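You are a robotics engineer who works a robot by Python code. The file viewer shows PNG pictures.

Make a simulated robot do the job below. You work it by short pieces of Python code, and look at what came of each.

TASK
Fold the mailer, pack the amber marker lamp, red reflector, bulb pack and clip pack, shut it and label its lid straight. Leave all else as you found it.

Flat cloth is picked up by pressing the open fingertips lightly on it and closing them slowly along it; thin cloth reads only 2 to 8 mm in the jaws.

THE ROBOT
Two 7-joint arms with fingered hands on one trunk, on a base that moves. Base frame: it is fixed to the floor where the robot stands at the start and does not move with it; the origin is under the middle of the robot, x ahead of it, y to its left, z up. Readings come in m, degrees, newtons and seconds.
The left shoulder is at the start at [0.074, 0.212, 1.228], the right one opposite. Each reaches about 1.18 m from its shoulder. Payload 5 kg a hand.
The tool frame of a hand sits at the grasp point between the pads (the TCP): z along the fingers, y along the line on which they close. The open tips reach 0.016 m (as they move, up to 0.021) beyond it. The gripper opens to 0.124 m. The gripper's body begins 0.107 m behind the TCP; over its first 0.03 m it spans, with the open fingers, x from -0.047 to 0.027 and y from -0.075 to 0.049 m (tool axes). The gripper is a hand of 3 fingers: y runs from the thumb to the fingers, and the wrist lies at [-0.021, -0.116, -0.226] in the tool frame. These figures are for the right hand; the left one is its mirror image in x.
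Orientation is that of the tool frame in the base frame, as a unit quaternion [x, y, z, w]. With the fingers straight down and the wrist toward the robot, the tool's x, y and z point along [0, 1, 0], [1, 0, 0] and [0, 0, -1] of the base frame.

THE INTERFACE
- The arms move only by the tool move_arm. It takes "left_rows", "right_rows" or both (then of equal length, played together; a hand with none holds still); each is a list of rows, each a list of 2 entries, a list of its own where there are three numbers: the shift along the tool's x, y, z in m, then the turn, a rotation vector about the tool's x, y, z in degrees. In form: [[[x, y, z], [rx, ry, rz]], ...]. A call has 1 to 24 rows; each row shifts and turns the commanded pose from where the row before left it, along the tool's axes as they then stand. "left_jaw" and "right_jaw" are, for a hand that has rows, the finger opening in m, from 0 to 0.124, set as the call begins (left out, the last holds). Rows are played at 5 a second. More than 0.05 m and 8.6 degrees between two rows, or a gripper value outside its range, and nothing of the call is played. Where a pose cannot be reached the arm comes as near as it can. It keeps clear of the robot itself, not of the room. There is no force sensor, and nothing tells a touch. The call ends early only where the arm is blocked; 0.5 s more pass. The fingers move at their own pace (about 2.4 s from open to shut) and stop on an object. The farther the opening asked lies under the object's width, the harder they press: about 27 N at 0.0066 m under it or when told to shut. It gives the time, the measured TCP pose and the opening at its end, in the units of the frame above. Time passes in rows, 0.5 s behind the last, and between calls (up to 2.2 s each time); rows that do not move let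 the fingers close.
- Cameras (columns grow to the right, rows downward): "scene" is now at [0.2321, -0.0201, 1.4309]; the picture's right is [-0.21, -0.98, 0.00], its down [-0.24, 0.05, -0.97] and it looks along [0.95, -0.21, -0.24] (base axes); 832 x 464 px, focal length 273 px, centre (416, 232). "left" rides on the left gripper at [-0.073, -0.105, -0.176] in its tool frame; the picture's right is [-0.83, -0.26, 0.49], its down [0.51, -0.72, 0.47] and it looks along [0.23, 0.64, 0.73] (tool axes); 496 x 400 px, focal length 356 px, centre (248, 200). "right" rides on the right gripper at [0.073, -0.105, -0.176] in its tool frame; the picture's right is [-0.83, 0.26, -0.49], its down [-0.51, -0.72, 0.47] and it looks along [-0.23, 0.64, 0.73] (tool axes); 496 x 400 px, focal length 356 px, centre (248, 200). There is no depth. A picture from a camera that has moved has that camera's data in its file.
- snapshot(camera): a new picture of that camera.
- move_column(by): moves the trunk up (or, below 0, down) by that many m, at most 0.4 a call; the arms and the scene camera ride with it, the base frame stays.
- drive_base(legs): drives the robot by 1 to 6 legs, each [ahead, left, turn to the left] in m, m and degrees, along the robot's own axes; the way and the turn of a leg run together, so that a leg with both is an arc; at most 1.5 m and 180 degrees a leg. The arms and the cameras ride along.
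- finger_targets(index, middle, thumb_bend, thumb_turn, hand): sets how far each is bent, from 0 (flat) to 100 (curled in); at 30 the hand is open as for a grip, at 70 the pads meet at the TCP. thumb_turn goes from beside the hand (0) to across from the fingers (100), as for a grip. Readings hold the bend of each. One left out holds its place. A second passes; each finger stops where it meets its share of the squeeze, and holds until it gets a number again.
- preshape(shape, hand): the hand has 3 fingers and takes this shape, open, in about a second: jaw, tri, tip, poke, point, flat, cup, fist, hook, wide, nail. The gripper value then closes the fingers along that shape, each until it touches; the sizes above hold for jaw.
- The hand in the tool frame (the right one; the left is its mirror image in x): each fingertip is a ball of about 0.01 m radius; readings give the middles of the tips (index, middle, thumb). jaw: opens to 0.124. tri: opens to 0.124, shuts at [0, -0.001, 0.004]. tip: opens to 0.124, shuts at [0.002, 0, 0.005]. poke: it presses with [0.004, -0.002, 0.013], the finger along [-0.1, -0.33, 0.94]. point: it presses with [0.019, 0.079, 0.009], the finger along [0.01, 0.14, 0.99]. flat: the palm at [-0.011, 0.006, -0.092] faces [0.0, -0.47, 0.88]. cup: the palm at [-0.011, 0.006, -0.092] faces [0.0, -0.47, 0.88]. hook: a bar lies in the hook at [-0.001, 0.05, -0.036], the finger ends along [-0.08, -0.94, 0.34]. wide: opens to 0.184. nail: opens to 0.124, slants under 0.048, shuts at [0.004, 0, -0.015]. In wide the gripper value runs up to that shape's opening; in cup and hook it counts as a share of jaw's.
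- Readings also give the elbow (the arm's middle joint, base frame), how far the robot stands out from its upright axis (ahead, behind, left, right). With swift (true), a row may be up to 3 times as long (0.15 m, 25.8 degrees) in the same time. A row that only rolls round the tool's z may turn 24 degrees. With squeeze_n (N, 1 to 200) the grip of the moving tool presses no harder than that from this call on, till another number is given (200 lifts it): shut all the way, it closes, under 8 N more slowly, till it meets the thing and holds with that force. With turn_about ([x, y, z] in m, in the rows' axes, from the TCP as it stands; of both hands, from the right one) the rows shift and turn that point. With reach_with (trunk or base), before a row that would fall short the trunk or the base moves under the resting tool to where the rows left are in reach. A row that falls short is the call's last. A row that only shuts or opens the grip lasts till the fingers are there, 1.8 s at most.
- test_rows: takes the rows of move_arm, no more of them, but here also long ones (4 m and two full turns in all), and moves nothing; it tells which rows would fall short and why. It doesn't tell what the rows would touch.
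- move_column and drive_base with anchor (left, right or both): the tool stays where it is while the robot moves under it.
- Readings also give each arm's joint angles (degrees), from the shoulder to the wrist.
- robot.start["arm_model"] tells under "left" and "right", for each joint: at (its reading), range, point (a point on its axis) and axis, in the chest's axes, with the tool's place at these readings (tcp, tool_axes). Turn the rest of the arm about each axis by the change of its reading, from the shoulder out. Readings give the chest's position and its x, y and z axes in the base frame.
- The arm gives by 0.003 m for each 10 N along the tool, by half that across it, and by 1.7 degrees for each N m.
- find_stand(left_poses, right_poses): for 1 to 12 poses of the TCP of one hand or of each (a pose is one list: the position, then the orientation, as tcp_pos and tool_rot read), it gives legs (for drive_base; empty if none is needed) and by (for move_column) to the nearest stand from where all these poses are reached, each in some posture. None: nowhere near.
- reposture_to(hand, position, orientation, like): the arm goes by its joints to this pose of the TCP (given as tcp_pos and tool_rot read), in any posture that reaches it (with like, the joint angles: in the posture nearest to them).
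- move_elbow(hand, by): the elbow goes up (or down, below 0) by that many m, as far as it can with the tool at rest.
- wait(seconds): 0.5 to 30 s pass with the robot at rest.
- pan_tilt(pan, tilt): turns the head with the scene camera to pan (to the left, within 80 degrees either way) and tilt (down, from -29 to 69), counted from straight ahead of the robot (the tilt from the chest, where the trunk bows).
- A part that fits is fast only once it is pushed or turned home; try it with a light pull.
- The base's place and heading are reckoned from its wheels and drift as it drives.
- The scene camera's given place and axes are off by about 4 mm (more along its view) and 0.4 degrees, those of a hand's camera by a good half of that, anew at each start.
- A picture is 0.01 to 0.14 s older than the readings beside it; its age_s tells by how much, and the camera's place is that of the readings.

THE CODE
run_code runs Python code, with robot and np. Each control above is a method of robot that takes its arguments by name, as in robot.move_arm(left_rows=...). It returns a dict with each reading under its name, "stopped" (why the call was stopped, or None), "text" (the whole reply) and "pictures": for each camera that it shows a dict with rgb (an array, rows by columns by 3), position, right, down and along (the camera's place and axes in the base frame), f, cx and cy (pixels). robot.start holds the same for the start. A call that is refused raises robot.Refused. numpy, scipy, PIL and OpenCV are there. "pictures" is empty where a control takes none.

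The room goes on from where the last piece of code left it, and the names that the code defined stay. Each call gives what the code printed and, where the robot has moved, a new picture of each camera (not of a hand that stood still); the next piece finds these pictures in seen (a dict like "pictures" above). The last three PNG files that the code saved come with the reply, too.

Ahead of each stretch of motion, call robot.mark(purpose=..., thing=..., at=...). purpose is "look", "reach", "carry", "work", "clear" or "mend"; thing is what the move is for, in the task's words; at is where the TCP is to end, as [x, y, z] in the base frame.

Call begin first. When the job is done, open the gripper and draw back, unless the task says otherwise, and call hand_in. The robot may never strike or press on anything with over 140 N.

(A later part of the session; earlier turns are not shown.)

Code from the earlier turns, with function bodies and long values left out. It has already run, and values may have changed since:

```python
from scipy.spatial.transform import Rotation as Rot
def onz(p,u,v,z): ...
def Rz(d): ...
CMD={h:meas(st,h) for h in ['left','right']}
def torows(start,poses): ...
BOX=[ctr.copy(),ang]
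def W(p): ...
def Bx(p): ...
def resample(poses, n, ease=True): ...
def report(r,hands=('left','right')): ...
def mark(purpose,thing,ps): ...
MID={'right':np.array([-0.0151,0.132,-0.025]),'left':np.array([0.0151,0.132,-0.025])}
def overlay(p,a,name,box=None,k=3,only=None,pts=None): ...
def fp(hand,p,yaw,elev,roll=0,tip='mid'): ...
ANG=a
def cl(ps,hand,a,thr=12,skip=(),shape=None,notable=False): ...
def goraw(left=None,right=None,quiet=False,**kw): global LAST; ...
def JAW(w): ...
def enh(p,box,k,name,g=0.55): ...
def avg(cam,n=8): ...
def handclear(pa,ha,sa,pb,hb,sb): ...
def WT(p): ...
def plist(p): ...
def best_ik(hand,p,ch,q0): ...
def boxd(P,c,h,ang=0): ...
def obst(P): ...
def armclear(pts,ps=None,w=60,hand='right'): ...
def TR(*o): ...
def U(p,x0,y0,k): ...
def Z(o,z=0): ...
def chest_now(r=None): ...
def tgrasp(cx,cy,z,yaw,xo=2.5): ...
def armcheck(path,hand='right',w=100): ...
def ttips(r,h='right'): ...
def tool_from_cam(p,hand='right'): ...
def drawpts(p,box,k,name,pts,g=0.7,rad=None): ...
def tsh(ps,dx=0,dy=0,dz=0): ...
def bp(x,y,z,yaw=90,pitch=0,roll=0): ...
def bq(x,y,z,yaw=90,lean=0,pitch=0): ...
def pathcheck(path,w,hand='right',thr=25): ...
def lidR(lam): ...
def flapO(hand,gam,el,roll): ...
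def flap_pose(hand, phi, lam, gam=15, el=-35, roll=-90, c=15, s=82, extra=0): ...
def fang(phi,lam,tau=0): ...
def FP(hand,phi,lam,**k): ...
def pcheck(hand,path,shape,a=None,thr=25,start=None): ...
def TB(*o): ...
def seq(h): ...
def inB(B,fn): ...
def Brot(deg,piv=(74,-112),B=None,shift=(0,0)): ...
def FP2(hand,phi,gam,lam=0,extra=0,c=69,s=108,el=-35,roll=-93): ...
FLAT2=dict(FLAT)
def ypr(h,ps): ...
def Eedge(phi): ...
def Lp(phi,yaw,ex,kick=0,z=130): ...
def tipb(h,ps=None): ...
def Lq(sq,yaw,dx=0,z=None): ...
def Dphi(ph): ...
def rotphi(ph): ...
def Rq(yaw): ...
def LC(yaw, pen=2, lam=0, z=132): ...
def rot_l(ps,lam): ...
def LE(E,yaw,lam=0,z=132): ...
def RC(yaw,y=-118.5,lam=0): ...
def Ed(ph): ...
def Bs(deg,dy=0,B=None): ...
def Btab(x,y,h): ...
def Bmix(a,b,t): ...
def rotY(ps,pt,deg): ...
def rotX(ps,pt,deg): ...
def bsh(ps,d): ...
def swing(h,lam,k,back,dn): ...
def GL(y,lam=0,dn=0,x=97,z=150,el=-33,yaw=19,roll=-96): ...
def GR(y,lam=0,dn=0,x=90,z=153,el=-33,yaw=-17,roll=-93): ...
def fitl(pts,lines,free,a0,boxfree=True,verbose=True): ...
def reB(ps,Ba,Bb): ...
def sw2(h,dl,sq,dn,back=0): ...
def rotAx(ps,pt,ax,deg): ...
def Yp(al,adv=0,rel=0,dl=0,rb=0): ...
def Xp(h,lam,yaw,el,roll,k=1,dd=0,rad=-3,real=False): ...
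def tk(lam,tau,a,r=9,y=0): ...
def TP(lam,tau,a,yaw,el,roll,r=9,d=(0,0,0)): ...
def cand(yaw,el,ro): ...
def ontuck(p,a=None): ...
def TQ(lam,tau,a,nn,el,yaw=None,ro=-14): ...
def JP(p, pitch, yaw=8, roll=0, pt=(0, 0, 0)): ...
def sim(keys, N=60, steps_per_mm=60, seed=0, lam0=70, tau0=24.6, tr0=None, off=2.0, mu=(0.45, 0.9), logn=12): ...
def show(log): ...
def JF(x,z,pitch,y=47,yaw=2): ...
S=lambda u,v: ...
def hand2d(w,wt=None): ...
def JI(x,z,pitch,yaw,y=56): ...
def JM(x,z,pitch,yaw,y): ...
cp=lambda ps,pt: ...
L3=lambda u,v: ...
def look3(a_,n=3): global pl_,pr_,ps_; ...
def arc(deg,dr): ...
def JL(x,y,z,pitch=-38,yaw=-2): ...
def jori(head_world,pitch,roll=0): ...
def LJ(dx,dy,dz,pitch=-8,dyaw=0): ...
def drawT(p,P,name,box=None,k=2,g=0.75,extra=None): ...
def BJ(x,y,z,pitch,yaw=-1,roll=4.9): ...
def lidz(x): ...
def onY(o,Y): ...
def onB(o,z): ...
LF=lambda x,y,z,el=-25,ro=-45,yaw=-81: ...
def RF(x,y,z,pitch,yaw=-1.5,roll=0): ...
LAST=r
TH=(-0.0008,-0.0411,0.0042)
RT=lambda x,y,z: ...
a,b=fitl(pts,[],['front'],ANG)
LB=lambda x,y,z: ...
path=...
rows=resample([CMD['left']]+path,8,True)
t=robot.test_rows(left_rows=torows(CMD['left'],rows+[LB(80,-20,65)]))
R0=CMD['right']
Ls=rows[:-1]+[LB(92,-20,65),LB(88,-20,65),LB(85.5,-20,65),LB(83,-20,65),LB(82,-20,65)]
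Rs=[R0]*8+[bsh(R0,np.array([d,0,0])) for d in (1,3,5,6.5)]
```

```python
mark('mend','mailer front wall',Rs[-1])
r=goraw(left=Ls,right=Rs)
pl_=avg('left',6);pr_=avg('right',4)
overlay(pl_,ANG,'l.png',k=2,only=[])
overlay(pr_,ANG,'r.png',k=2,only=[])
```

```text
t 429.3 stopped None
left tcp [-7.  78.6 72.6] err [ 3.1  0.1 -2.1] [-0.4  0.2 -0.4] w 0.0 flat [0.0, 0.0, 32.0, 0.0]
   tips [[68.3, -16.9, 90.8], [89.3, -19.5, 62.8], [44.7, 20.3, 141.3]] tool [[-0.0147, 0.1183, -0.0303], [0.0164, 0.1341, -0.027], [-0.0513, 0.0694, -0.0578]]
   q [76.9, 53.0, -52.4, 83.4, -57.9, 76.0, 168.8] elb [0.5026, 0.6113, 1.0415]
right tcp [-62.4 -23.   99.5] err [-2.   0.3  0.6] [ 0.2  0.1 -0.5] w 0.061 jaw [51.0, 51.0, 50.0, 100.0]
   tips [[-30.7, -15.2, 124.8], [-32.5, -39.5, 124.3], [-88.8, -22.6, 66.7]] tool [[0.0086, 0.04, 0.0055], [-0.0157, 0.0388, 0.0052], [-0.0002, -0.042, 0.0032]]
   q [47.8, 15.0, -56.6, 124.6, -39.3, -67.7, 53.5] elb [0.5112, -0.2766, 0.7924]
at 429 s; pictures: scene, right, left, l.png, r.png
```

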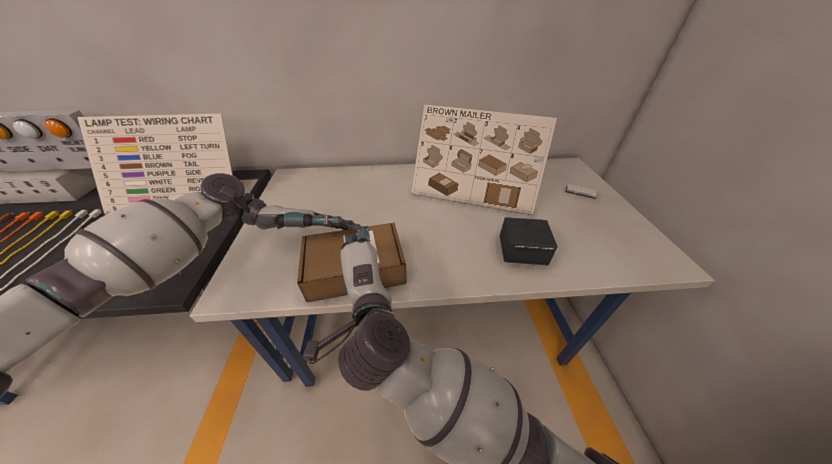

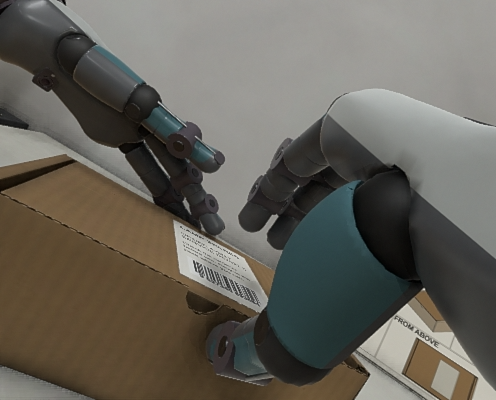

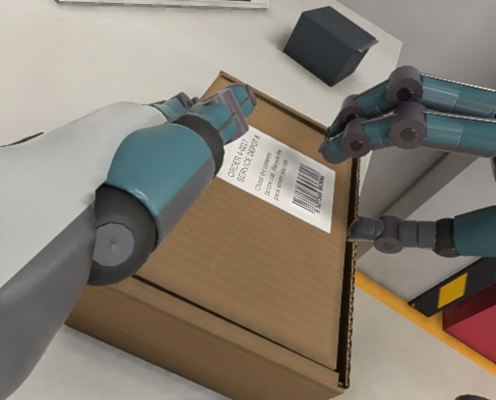

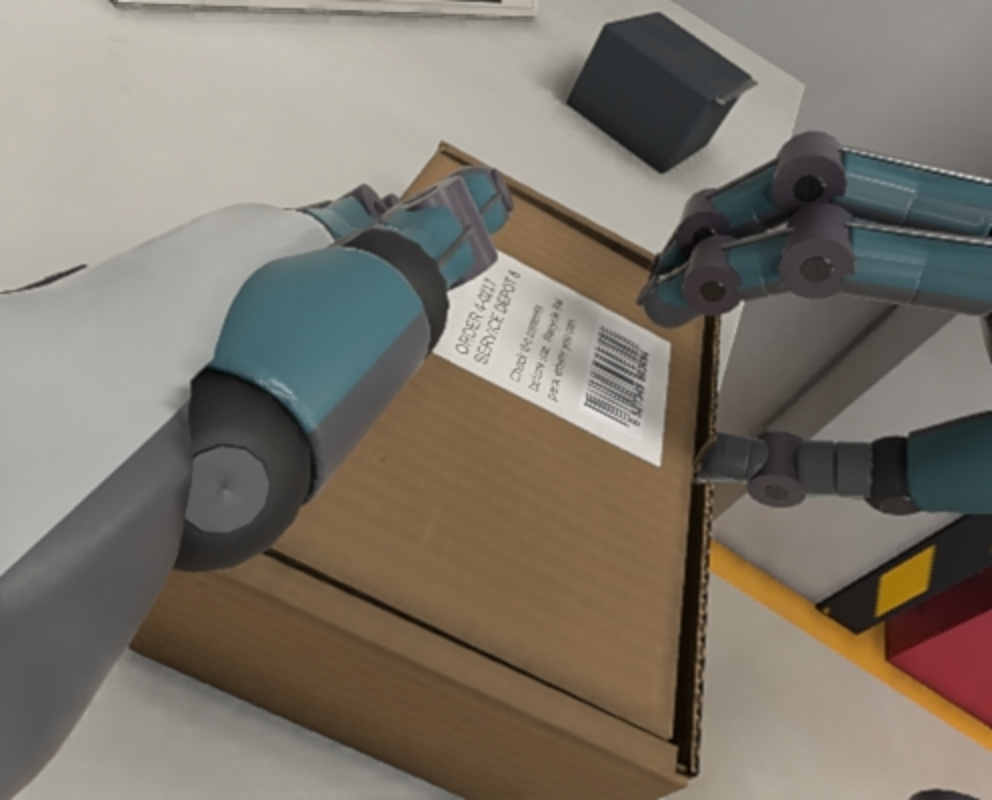

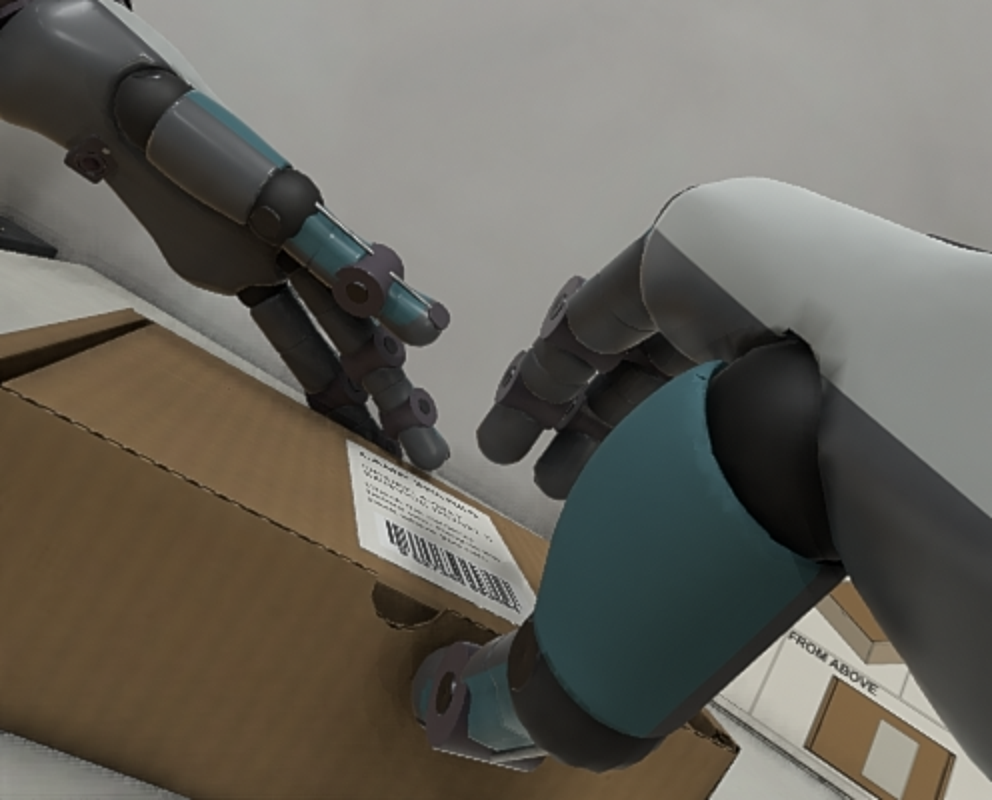

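```python
enh(pl_,(310,330,380,400),12,'a.png',0.6)
enh(pl_,(320,140,390,270),7,'b.png',0.6)
ps_=avg('scene',8)
enh(ps_,(284,212,424,312),8,'s.png',0.7)
```

```text
at 429 s; pictures: a.png, b.png, s.png
```

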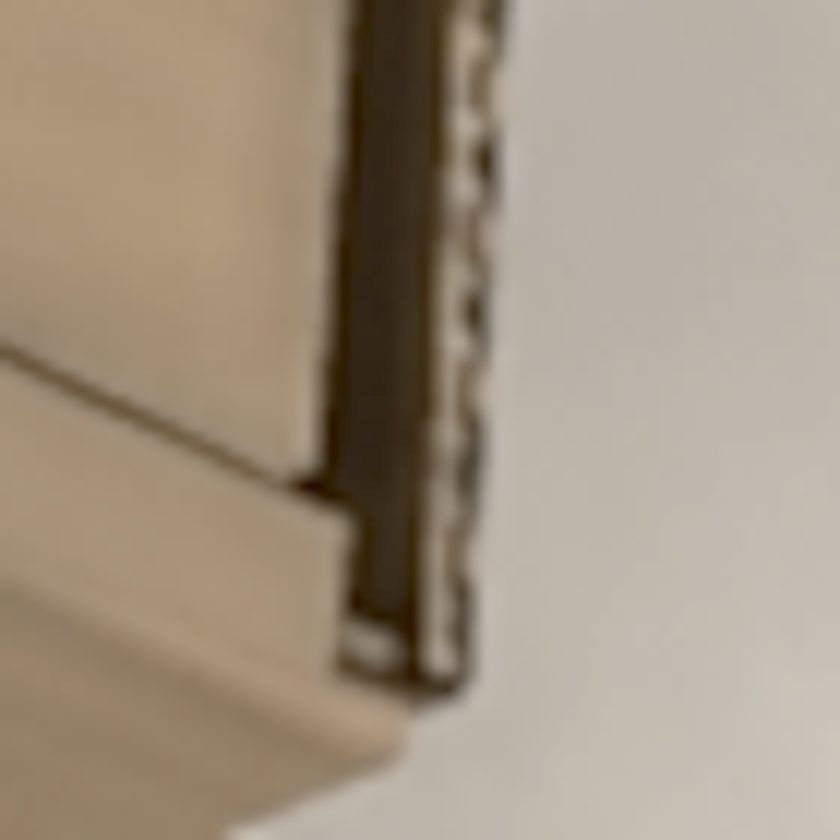

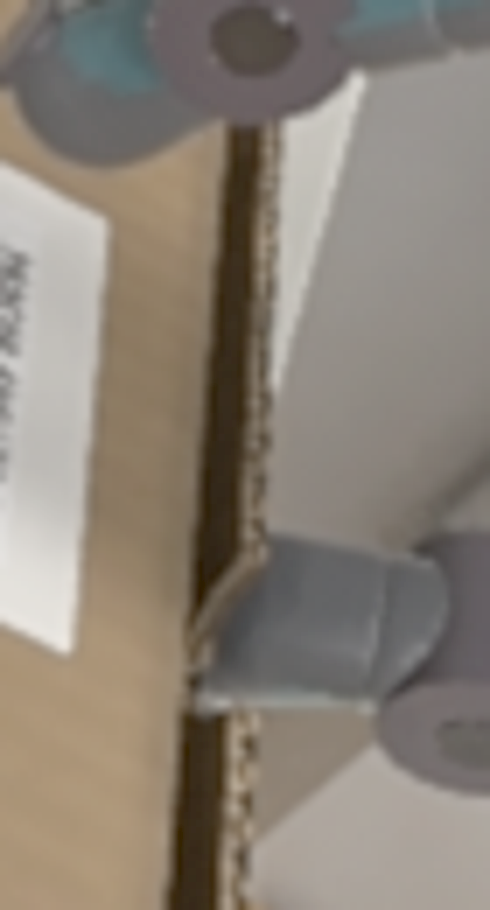

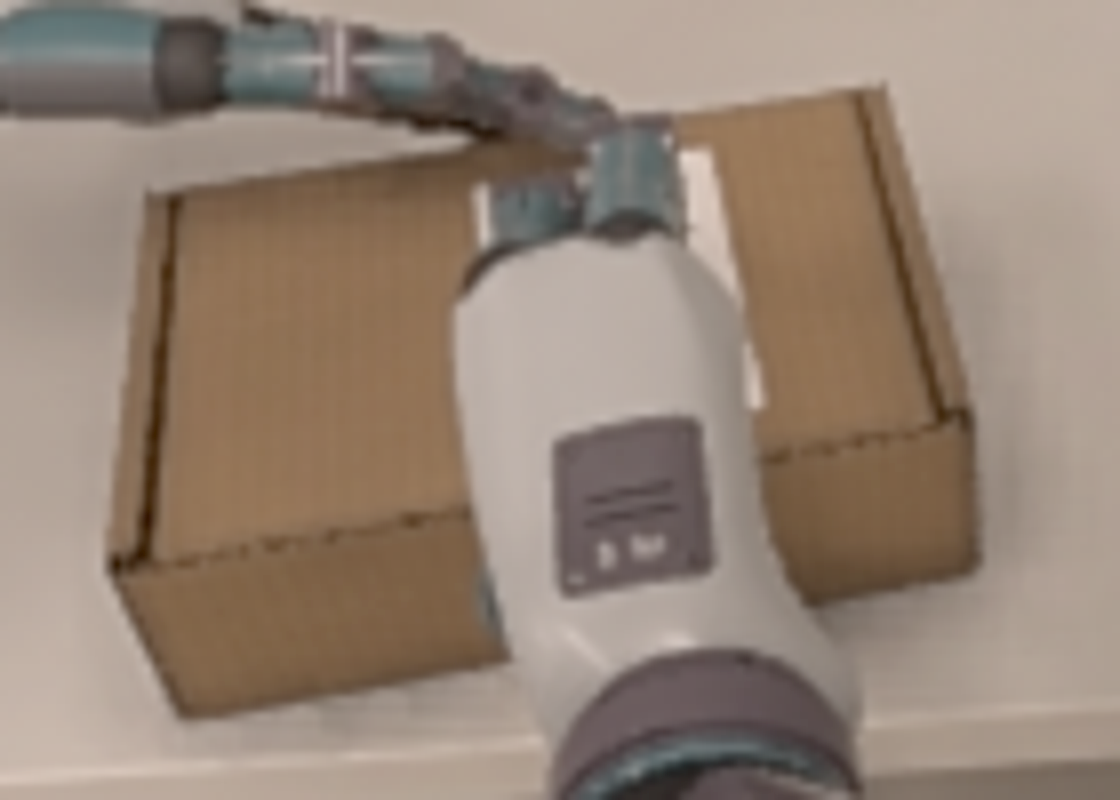

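```python
ua=U(pl_,310,330,12);us=U(ps_,284,212,8)
for nm,o,z in [('oL top front',ua(408,735),78),('front top L outer',ua(468,690),78),('front top L inner',ua(418,670),78),('spacer end L',ua(338,660),78),('spacer end L in',ua(352,520),78),('lid corner L',ua(318,470),77)]:
    print(nm,onB(o,z))
pts=[(*us(182,718),'oL',0),(*us(979,568),'oR',0),(*us(885,87),'oR',2),(*us(148,193),'oL',2),(*us(112,566),'front',1),(*us(970,412),'front',5)]
a,b=fitl(pts,[],['front'],ANG)
import os,glob
print(sorted([(os.path.getmtime(f),f) for f in glob.glob('*.png')])[-12:])
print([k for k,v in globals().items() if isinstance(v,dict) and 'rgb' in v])
```

```text
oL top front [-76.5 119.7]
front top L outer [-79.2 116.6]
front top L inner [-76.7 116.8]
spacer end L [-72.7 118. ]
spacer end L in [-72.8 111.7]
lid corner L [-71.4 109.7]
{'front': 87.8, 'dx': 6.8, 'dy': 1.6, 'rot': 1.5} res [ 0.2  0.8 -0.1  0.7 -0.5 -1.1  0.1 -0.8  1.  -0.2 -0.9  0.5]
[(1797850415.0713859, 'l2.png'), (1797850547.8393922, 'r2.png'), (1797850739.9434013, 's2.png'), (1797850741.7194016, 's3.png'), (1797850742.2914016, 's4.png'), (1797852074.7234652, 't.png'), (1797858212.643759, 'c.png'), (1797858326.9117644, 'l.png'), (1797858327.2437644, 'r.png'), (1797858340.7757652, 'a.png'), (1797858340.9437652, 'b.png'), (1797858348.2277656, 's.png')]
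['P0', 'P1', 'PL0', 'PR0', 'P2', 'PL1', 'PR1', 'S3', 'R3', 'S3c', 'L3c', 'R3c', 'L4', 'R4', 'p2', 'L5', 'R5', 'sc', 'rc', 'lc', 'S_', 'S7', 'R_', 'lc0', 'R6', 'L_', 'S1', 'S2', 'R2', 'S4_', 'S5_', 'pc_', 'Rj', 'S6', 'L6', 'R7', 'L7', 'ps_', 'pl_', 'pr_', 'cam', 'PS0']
at 429 s; pictures: none, as the robot has not moved
```

```python
L0=CMD['left'];R0=CMD['right']
Ls=[bsh(L0,[-d,0,0]) for d in (2,4,6)];Rs=[bsh(R0,[d,0,0]) for d in (1.5,3,4.5)]
mark('mend','mailer front wall',Rs[-1])
r=goraw(left=Ls,right=Rs)
pl_=avg('left',6)
enh(pl_,(310,330,380,400),12,'a.png',0.6)
overlay(pl_,ANG,'l.png',k=2,only=[])
```

```text
t 430.4 stopped None
left tcp [-11.5  78.8  75.1] err [4.6 0.3 0.4] [-1.1  0.2 -1.2] w 0.0 flat [0.0, 0.0, 32.0, 0.0]
   tips [[65.5, -15.4, 93.0], [86.6, -17.6, 64.3], [41.2, 21.2, 143.6]] tool [[-0.0147, 0.1183, -0.0303], [0.0169, 0.1343, -0.0266], [-0.0513, 0.0694, -0.0578]]
   q [76.4, 53.9, -52.3, 84.9, -58.0, 74.8, 169.9] elb [0.4964, 0.6152, 1.0427]
right tcp [-58.7 -22.   98.5] err [-2.9  1.3 -0.4] [ 0.6  0.1 -0.4] w 0.0616 jaw [51.0, 51.0, 51.0, 100.0]
   tips [[-26.9, -14.3, 123.7], [-28.7, -38.5, 123.1], [-84.9, -22.4, 65.2]] tool [[0.0086, 0.04, 0.0055], [-0.0157, 0.0388, 0.0052], [-0.001, -0.0421, 0.004]]
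   q [48.1, 14.7, -56.4, 124.4, -38.6, -67.9, 53.1] elb [0.5143, -0.2738, 0.7953]
at 430 s; pictures: scene, left, a.png, l.png
```

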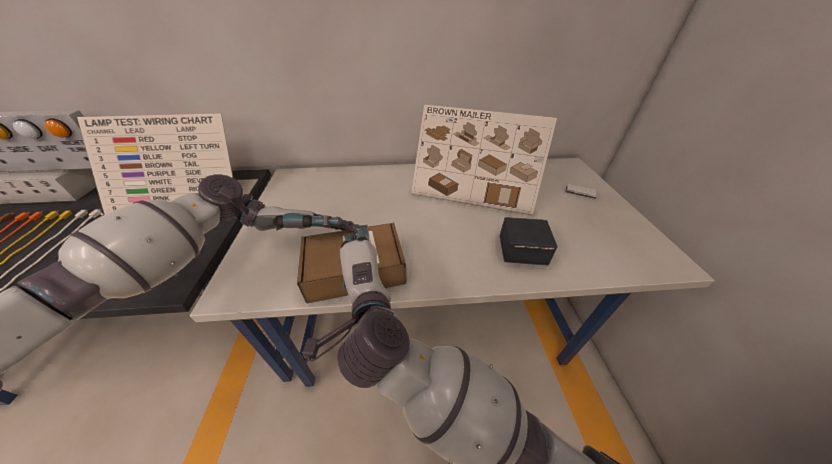

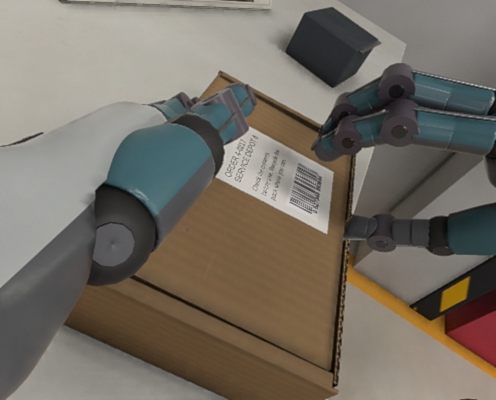

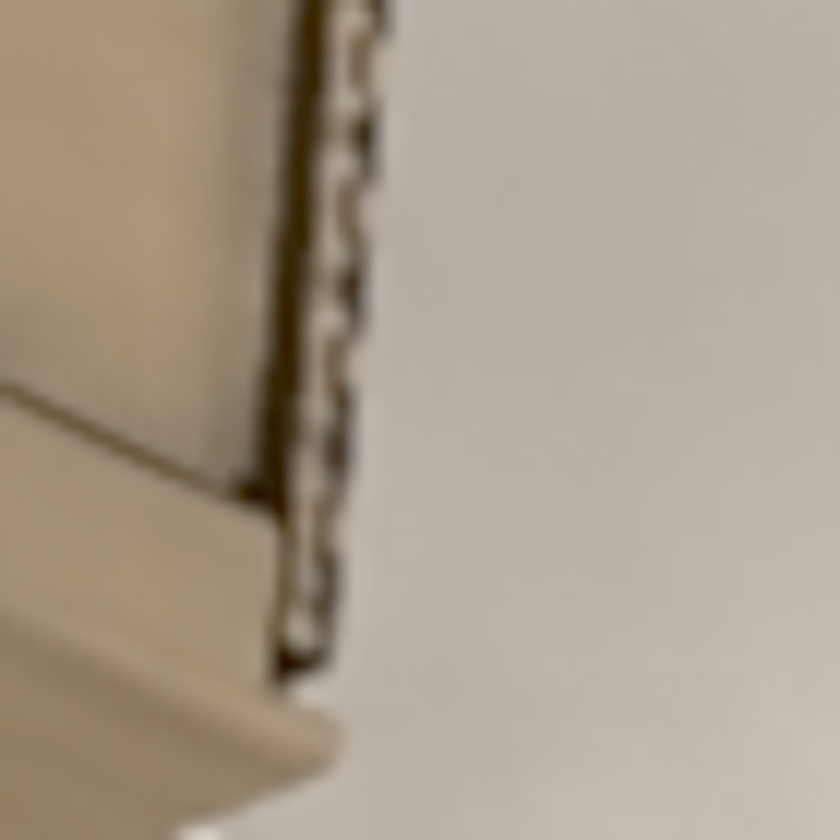

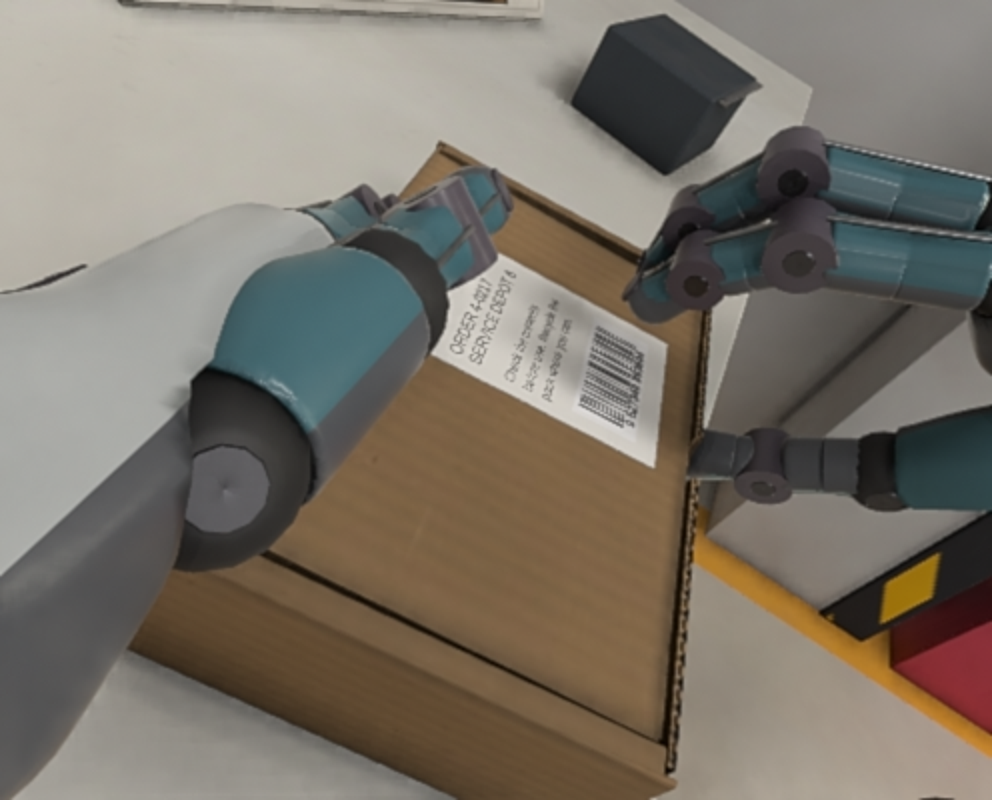

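```python
L0=CMD['left'];R0=CMD['right']
Ls=[bsh(L0,d) for d in ([6,0,0],[13,0,0],[22,2,2],[30,6,12])];Rs=[bsh(R0,d) for d in ([-4,0,0],[-10,0,0],[-22,0,2],[-38,0,8])]
mark('clear','mailer',Rs[-1])
r=goraw(left=Ls,right=Rs)
pl_=avg('left',6);pr_=avg('right',4);ps_=avg('scene',8)
overlay(pl_,ANG,'l.png',k=2,only=[])
overlay(pr_,ANG,'r.png',k=2,only=[])
enh(ps_,(284,212,424,312),8,'s.png',0.7)
```

```text
t 431.7 stopped None
left tcp [15.1 84.3 85.3] err [ 1.2 -0.1 -1.4] [-0.2  0.4 -0.1] w 0.0 flat [0.0, 1.0, 32.0, 0.0]
   tips [[89.7, -11.7, 103.8], [105.2, -12.6, 75.1], [66.2, 25.7, 154.2]] tool [[-0.0147, 0.1183, -0.0303], [0.015, 0.1298, -0.0232], [-0.0513, 0.0694, -0.0578]]
   q [79.4, 51.2, -52.6, 79.0, -57.8, 79.1, 167.9] elb [0.5231, 0.6019, 1.0456]
right tcp [-93.4 -24.6 105.9] err [ 0.5 -1.3 -1. ] [-0.  -0.1 -0.3] w 0.0596 jaw [51.0, 51.0, 51.0, 100.0]
   tips [[-61.8, -16.9, 131.4], [-63.6, -41.2, 130.8], [-118.1, -23.7, 74.8]] tool [[0.0086, 0.04, 0.0055], [-0.0157, 0.0388, 0.0052], [0.0003, -0.0397, 0.0031]]
   q [45.8, 15.9, -57.7, 128.6, -41.0, -69.7, 52.6] elb [0.4972, -0.2842, 0.7883]
at 432 s; pictures: scene, right, left, l.png, r.png, s.png
```

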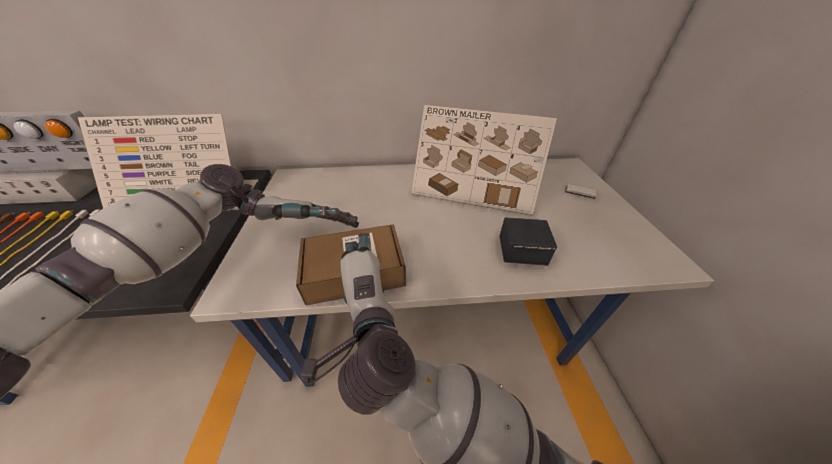

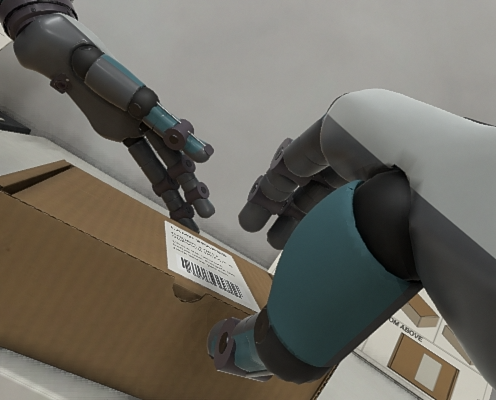

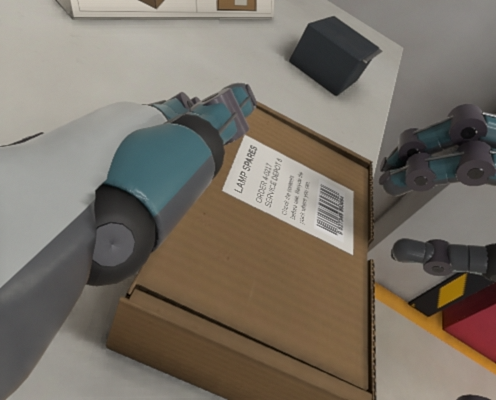

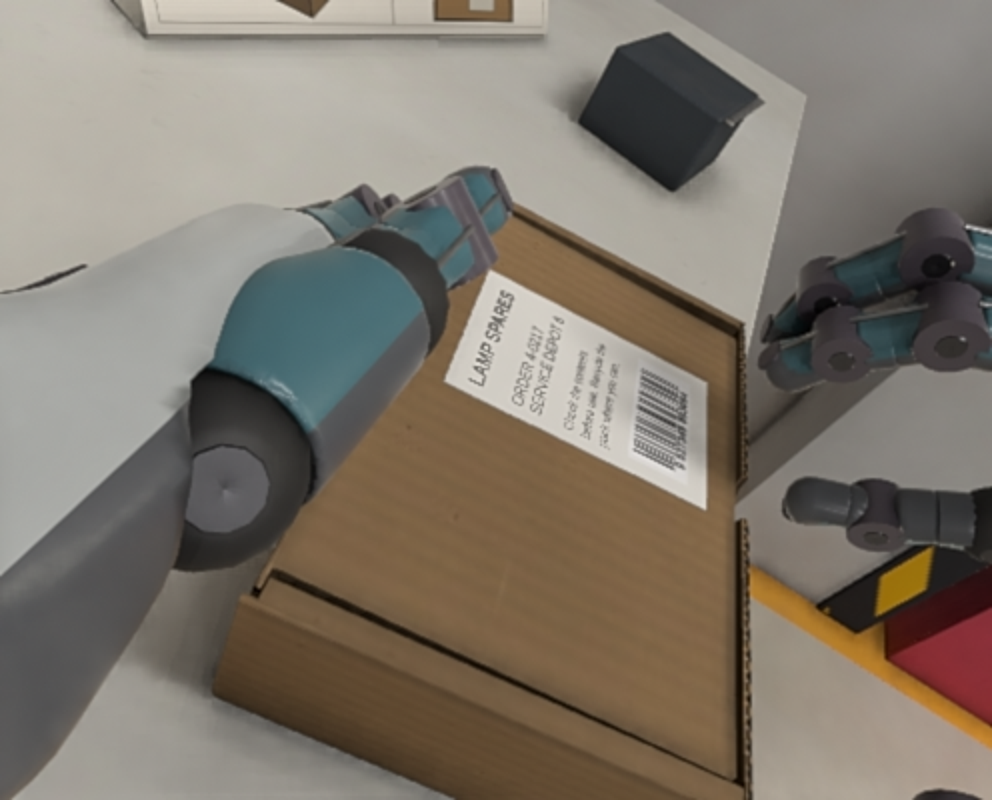

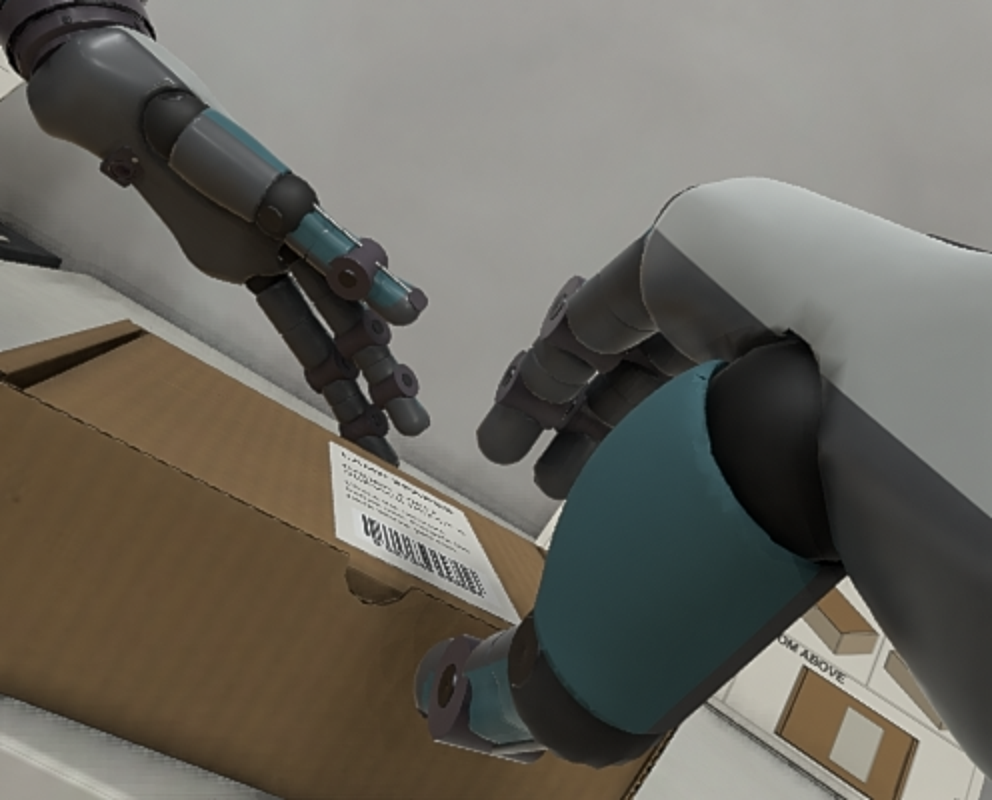

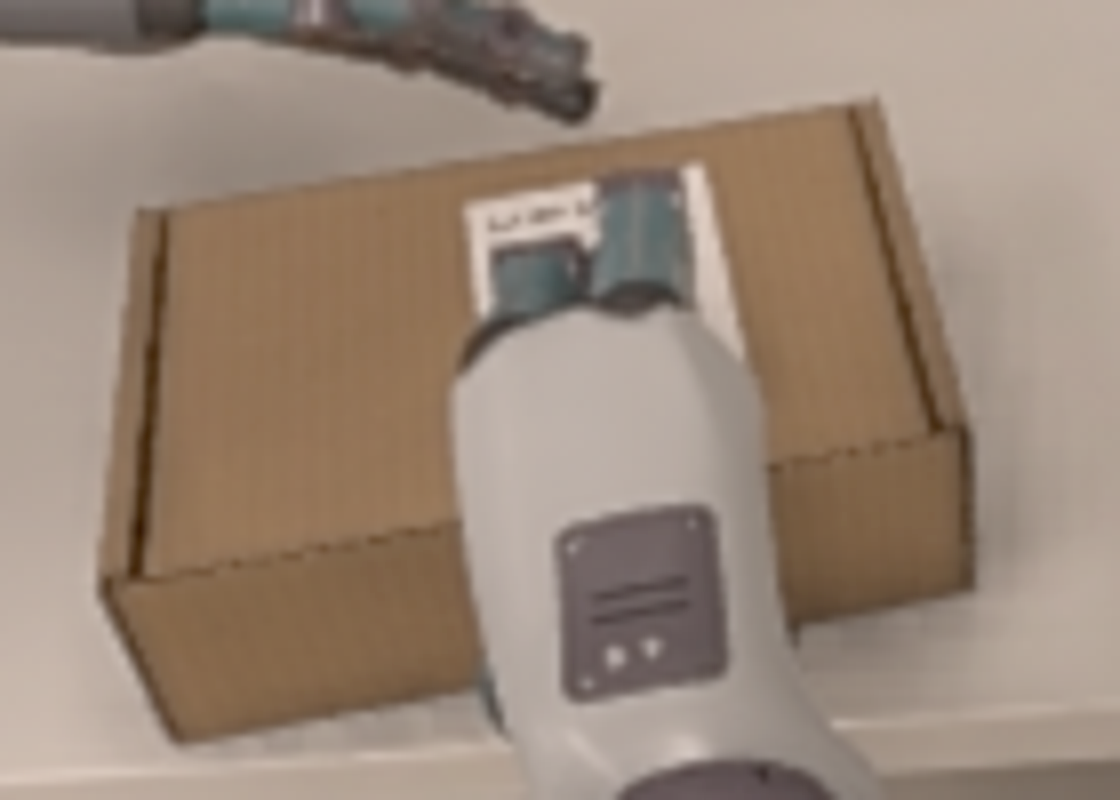

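```python
us=U(ps_,284,212,8);ul=U(pl_,0,0,2)
pts=[(*us(178,742),'oL',0),(*us(973,586),'oR',0),(*us(876,97),'oR',2),(*us(138,210),'oL',2),(*us(100,582),'oL',1),(*us(968,424),'oR',1),
     (*ul(213,692),'oL',3),(*ul(241,597),'oL',2),(*ul(745,323),'oR',1)]
ANG['front']=90
a,b=fitl(pts,[],[],ANG)
BOX[0]=b[0];BOX[1]=b[1]
print('corners tab',[WT(W(np.array([x,y,0])/1000)).round(1).tolist() for x,y in [(-79,122),(-79,-122),(79,122),(79,-122)]])
enh(pl_,(205,115,385,275),6,'a.png',0.8)
# table edge in scene
for o in [us(10,778),us(300,763),us(900,716),us(1110,706)]: print(WT(onz(*o,BOX[0][2])).round(1))
overlay(pl_,ANG,'l.png',k=2,only=['front','lid','oL','oR'])
```

```text
{'dx': -0.9, 'dy': 3.8, 'rot': 2.2} res [ 0.   1.2  0.6  0.6 -0.2 -0.6 -0.1 -0.2  0.3  1.2  0.5  0.6 -1.   0.3 -0.8 -0.5  0.2 -0.9]
corners tab [[-23.0, -51.2, -2.0], [16.5, -292.0, -2.0], [132.9, -25.7, -2.0], [172.4, -266.5, -2.0]]
[-28.1  -3.6  -2. ]
[-29.9 -88.   -2. ]
[ -28. -266.   -2.]
[ -29.6 -329.6   -2. ]
at 432 s; pictures: a.png, l.png
```

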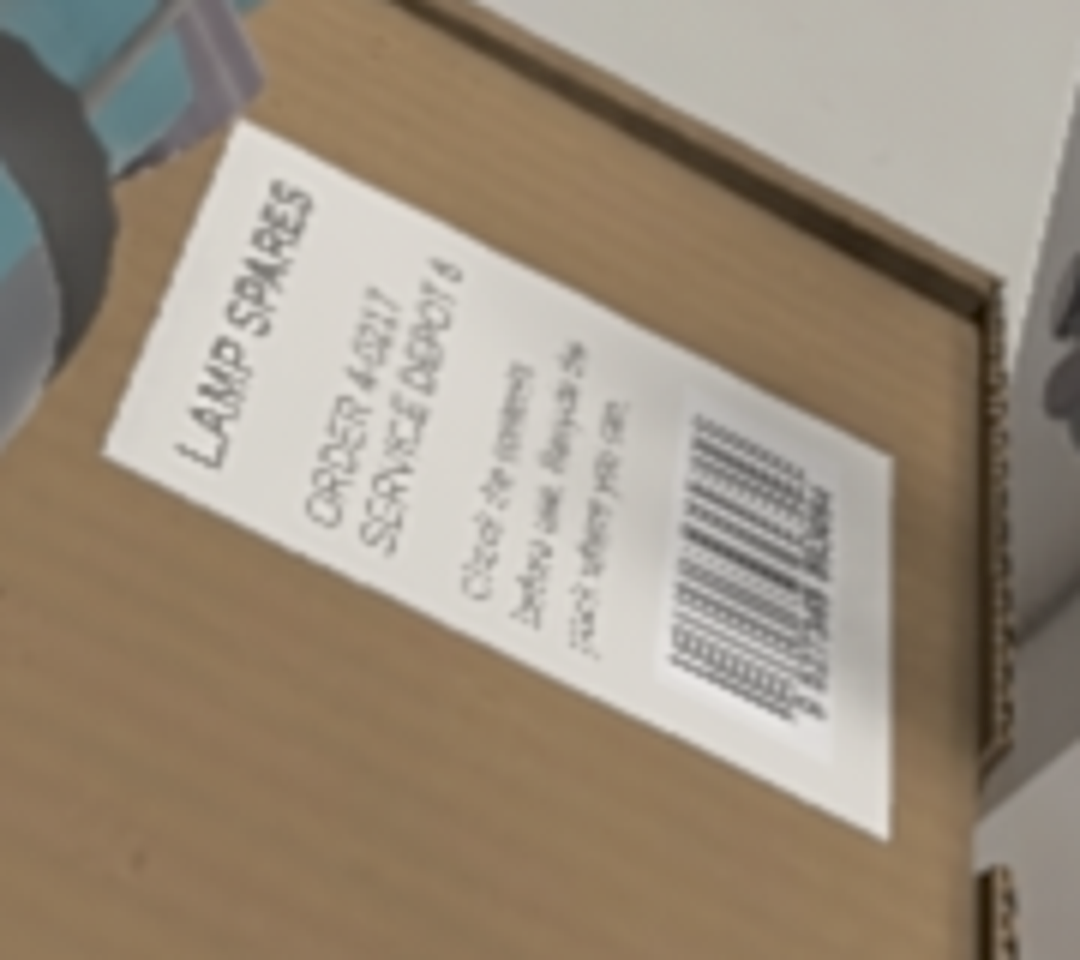

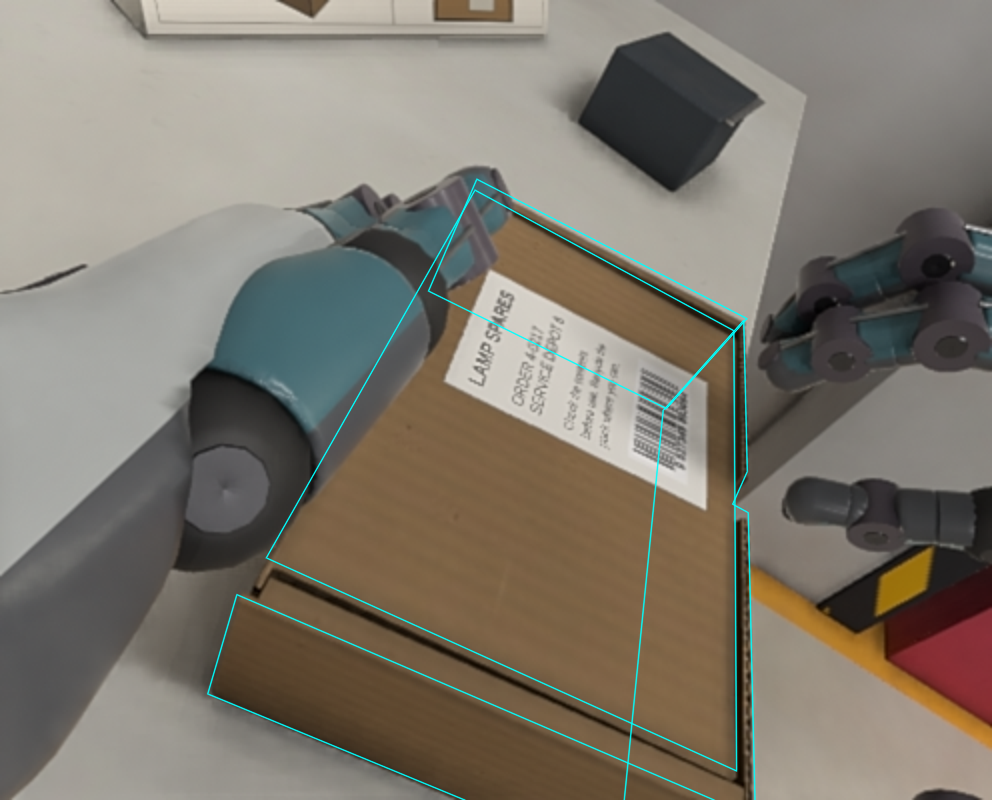

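```python
ua=U(pl_,205,115,6)
Cn=np.array([onB(ua(243,118),79),onB(ua(101,453),79),onB(ua(889,842),76.5),onB(ua(894,457),76.5)])
print(Cn,Cn.mean(0))
ang=lambda p,q:np.degrees(np.arctan2(*(np.array(q)-np.array(p))[::-1]))
print('label long edges',ang(Cn[2],Cn[1]),ang(Cn[3],Cn[0]),'short',ang(Cn[0],Cn[1])-90,ang(Cn[3],Cn[2])-90)
print('oL top edge',ang(onB(ul(680,797),78),onB(ul(243,598),78)),'oR top',ang(onB(ul(743,323),78),onB(ul(514,204),78)),'front',ang(onB(ul(744,330),78),onB(ul(750,795),78))-90)
# retreat
L0=CMD['left'];R0=CMD['right']
Lp=[bsh(L0,d) for d in ([5,10,30],[-5,45,85],[-45,100,130])]
Rp=[bsh(R0,d) for d in ([-30,-8,18],[-60,-35,60],[-80,-75,110])]
Ls=resample([L0]+Lp,7);Rs=resample([R0]+Rp,7)
print(robot.test_rows(left_rows=torows(L0,Ls),right_rows=torows(R0,Rs))['text'])
print(armcheck(Lp,'left'));print(armcheck(Rp,'right'))
for p in Ls: print(cl(p,'left',ANG,10,shape=JAW(0.124)),cl(p,'left',ANG,10,shape=FLAT2))
for p in Rs: print(cl(p,'right',ANG,10,shape=JAW(0.124)))
```

```text
[[ 53.6 -56.2]
 [ 52.7  19.5]
 [-59.4  18.7]
 [-58.3 -57. ]] [ -2.85 -18.75]
label long edges 0.4088835458518447 0.40961432266404024 short 0.6811594736401645 0.8325088780153607
oL top edge -1.234821736114786 oR top -0.38654737034504594 front -0.4547188616931379
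right hand would fall short: row 5, 6, 7 (row 5: joint 4 at its end (1 is at the shoulder); short by 0.005 m and 0.0 degrees; the last pose is in reach with the trunk moved by 0.05 m; with reach_with the robot looks for a place from which the rows are in reach)
left fingertips at the last pose, as now bent (base frame): [[0.927, 0.321, 1.053], [0.942, 0.325, 1.023], [0.894, 0.352, 1.102]]
right fingertips at the last pose, as now bent (base frame): [[0.808, 0.097, 1.061], [0.813, 0.075, 1.061], [0.756, 0.075, 1.004]]
(6, [83.0, 66.0, -50.0, 89.0, -48.0, 85.0, 172.0], [-312.0, 349.0, 301.0], {})
(5, [147.0, 3.0, -139.0, 144.0, 16.0, -112.0, 149.0], [-146.0, -514.0, 618.0], {})
[(0, 'mid2', 'lid'), (7, 'mid1', 'lid')] []
[] []
[] []
[] []
[] []
[] []
[] []
[]
[]
[]
[]
[]
[]
[]
at 432 s; pictures: scene
```

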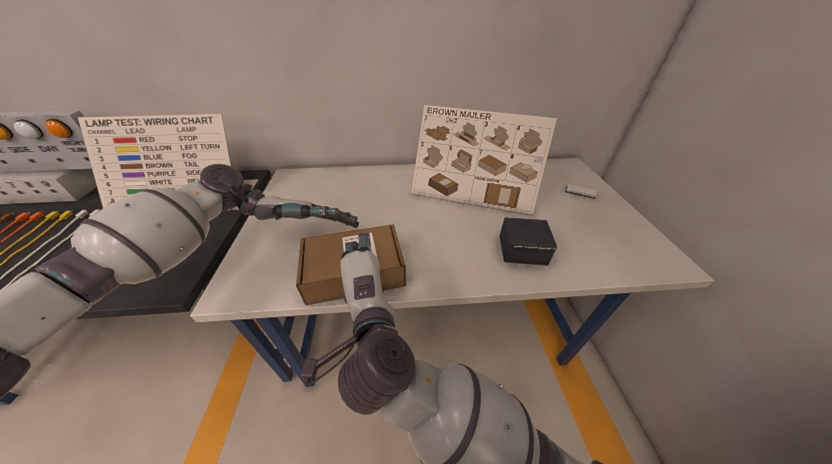

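```python
enh(ps_,(405,98,565,220),7,'s.png',0.9)
def rot(ps,d,pitch=0,yaw=0):
    p=bsh(ps,d);Rw=Rz(BOX[1])@Rot.from_euler('zy',[yaw,pitch],degrees=True).as_matrix()@Rz(BOX[1]).T
    return (p[0],Rw@p[1])
for Rp in ([rot(R0,[-22,-10,18],3),rot(R0,[-38,-45,55],9),rot(R0,[-45,-110,95],15)],
           [rot(R0,[-22,-10,18],2),rot(R0,[-38,-55,50],5,-5),rot(R0,[-45,-130,80],8,-12)]):
    Rs=resample([R0]+Rp,7)
    print(robot.test_rows(left_rows=torows(L0,Ls),right_rows=torows(R0,Rs))['text'])
    print([cl(p,'right',ANG,15,shape=JAW(0.124)) for p in Rs], cl(Rs[-1],'right',ANG,120,shape=JAW(0.124))[:2], WT(Rs[-1][0]))
print(cl(Ls[-1],'left',ANG,150,shape=FLAT2)[:2])
```

```text
every row is in reach
left fingertips at the last pose, as now bent (base frame): [[0.927, 0.321, 1.053], [0.942, 0.325, 1.023], [0.894, 0.352, 1.102]]
right fingertips at the last pose, as now bent (base frame): [[0.858, 0.078, 1.037], [0.863, 0.055, 1.037], [0.794, 0.051, 0.997]]
[[], [], [], [], [], [], []] [] [ -40.84747724 -313.01052096  199.92303025]
every row is in reach
left fingertips at the last pose, as now bent (base frame): [[0.927, 0.321, 1.053], [0.942, 0.325, 1.023], [0.894, 0.352, 1.102]]
right fingertips at the last pose, as now bent (base frame): [[0.865, 0.052, 1.027], [0.866, 0.029, 1.027], [0.803, 0.039, 0.978]]
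[[], [], [], [], [], [], []] [(112, 'th2', 'oR'), (114, 'idx2', 'oR')] [ -37.61316767 -332.74726946  184.92303025]
[(118, 'mid', 'lid'), (119, 'mid', 'back')]
at 432 s; pictures: scene, s.png
```

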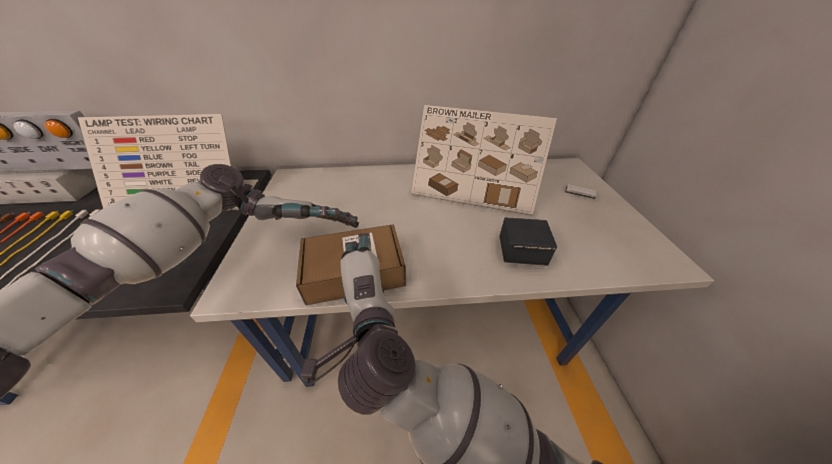

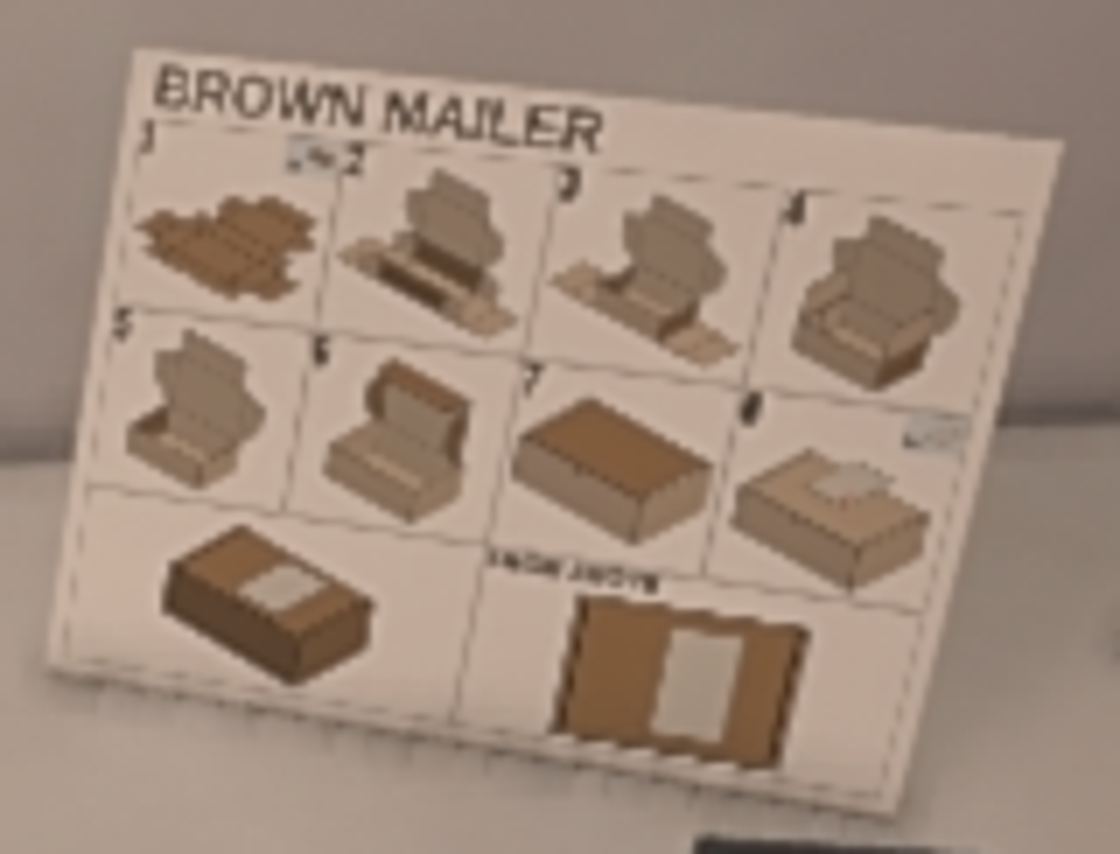

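```python
Rp=[rot(R0,[-22,-10,18],3),rot(R0,[-38,-45,55],9),rot(R0,[-45,-110,95],15)]
Rs=resample([R0]+Rp,7)
mark('clear','mailer',Rs[-1])
r=goraw(left=Ls,right=Rs,left_jaw=0.124,right_jaw=0.124)
ps_=avg('scene',8);pl_=avg('left',6);pr_=avg('right',4)
enh(ps_,(284,212,424,312),8,'s.png',0.7)
overlay(pl_,ANG,'l.png',k=2,only=[])
overlay(pr_,ANG,'r.png',k=2,only=[])
```

```text
t 433.7 stopped None
left tcp [-27.8 181.4 215.9] err [-0.7  1.3 -0.8] [-0.1  0.4 -0. ] w 0.0 flat [0.0, 0.0, 32.0, 0.0]
   tips [[42.9, 82.4, 234.5], [59.4, 80.7, 205.8], [20.9, 120.7, 284.8]] tool [[-0.0147, 0.1183, -0.0303], [0.0155, 0.1304, -0.024], [-0.0513, 0.0694, -0.0578]]
   q [81.4, 65.1, -47.3, 89.4, -49.5, 85.2, 172.8] elb [0.4457, 0.6664, 1.113]
right tcp [-135.3 -134.4  202. ] err [ 3.6 -1.   0.1] [ 0.  -0.3 -0.4] w 0.1177 jaw [32.0, 30.0, 33.0, 98.0]
   tips [[-75.9, -128.5, 233.0], [-73.2, -152.1, 236.2], [-195.6, -131.4, 161.8]] tool [[0.0092, 0.0665, 0.0048], [-0.0143, 0.0715, 0.0048], [0.0, -0.0725, 0.0021]]
   q [54.2, 19.4, -41.2, 143.8, -8.8, -93.8, 35.8] elb [0.5643, -0.3109, 0.829]
at 435 s; pictures: scene, right, left, s.png, l.png, r.png
```

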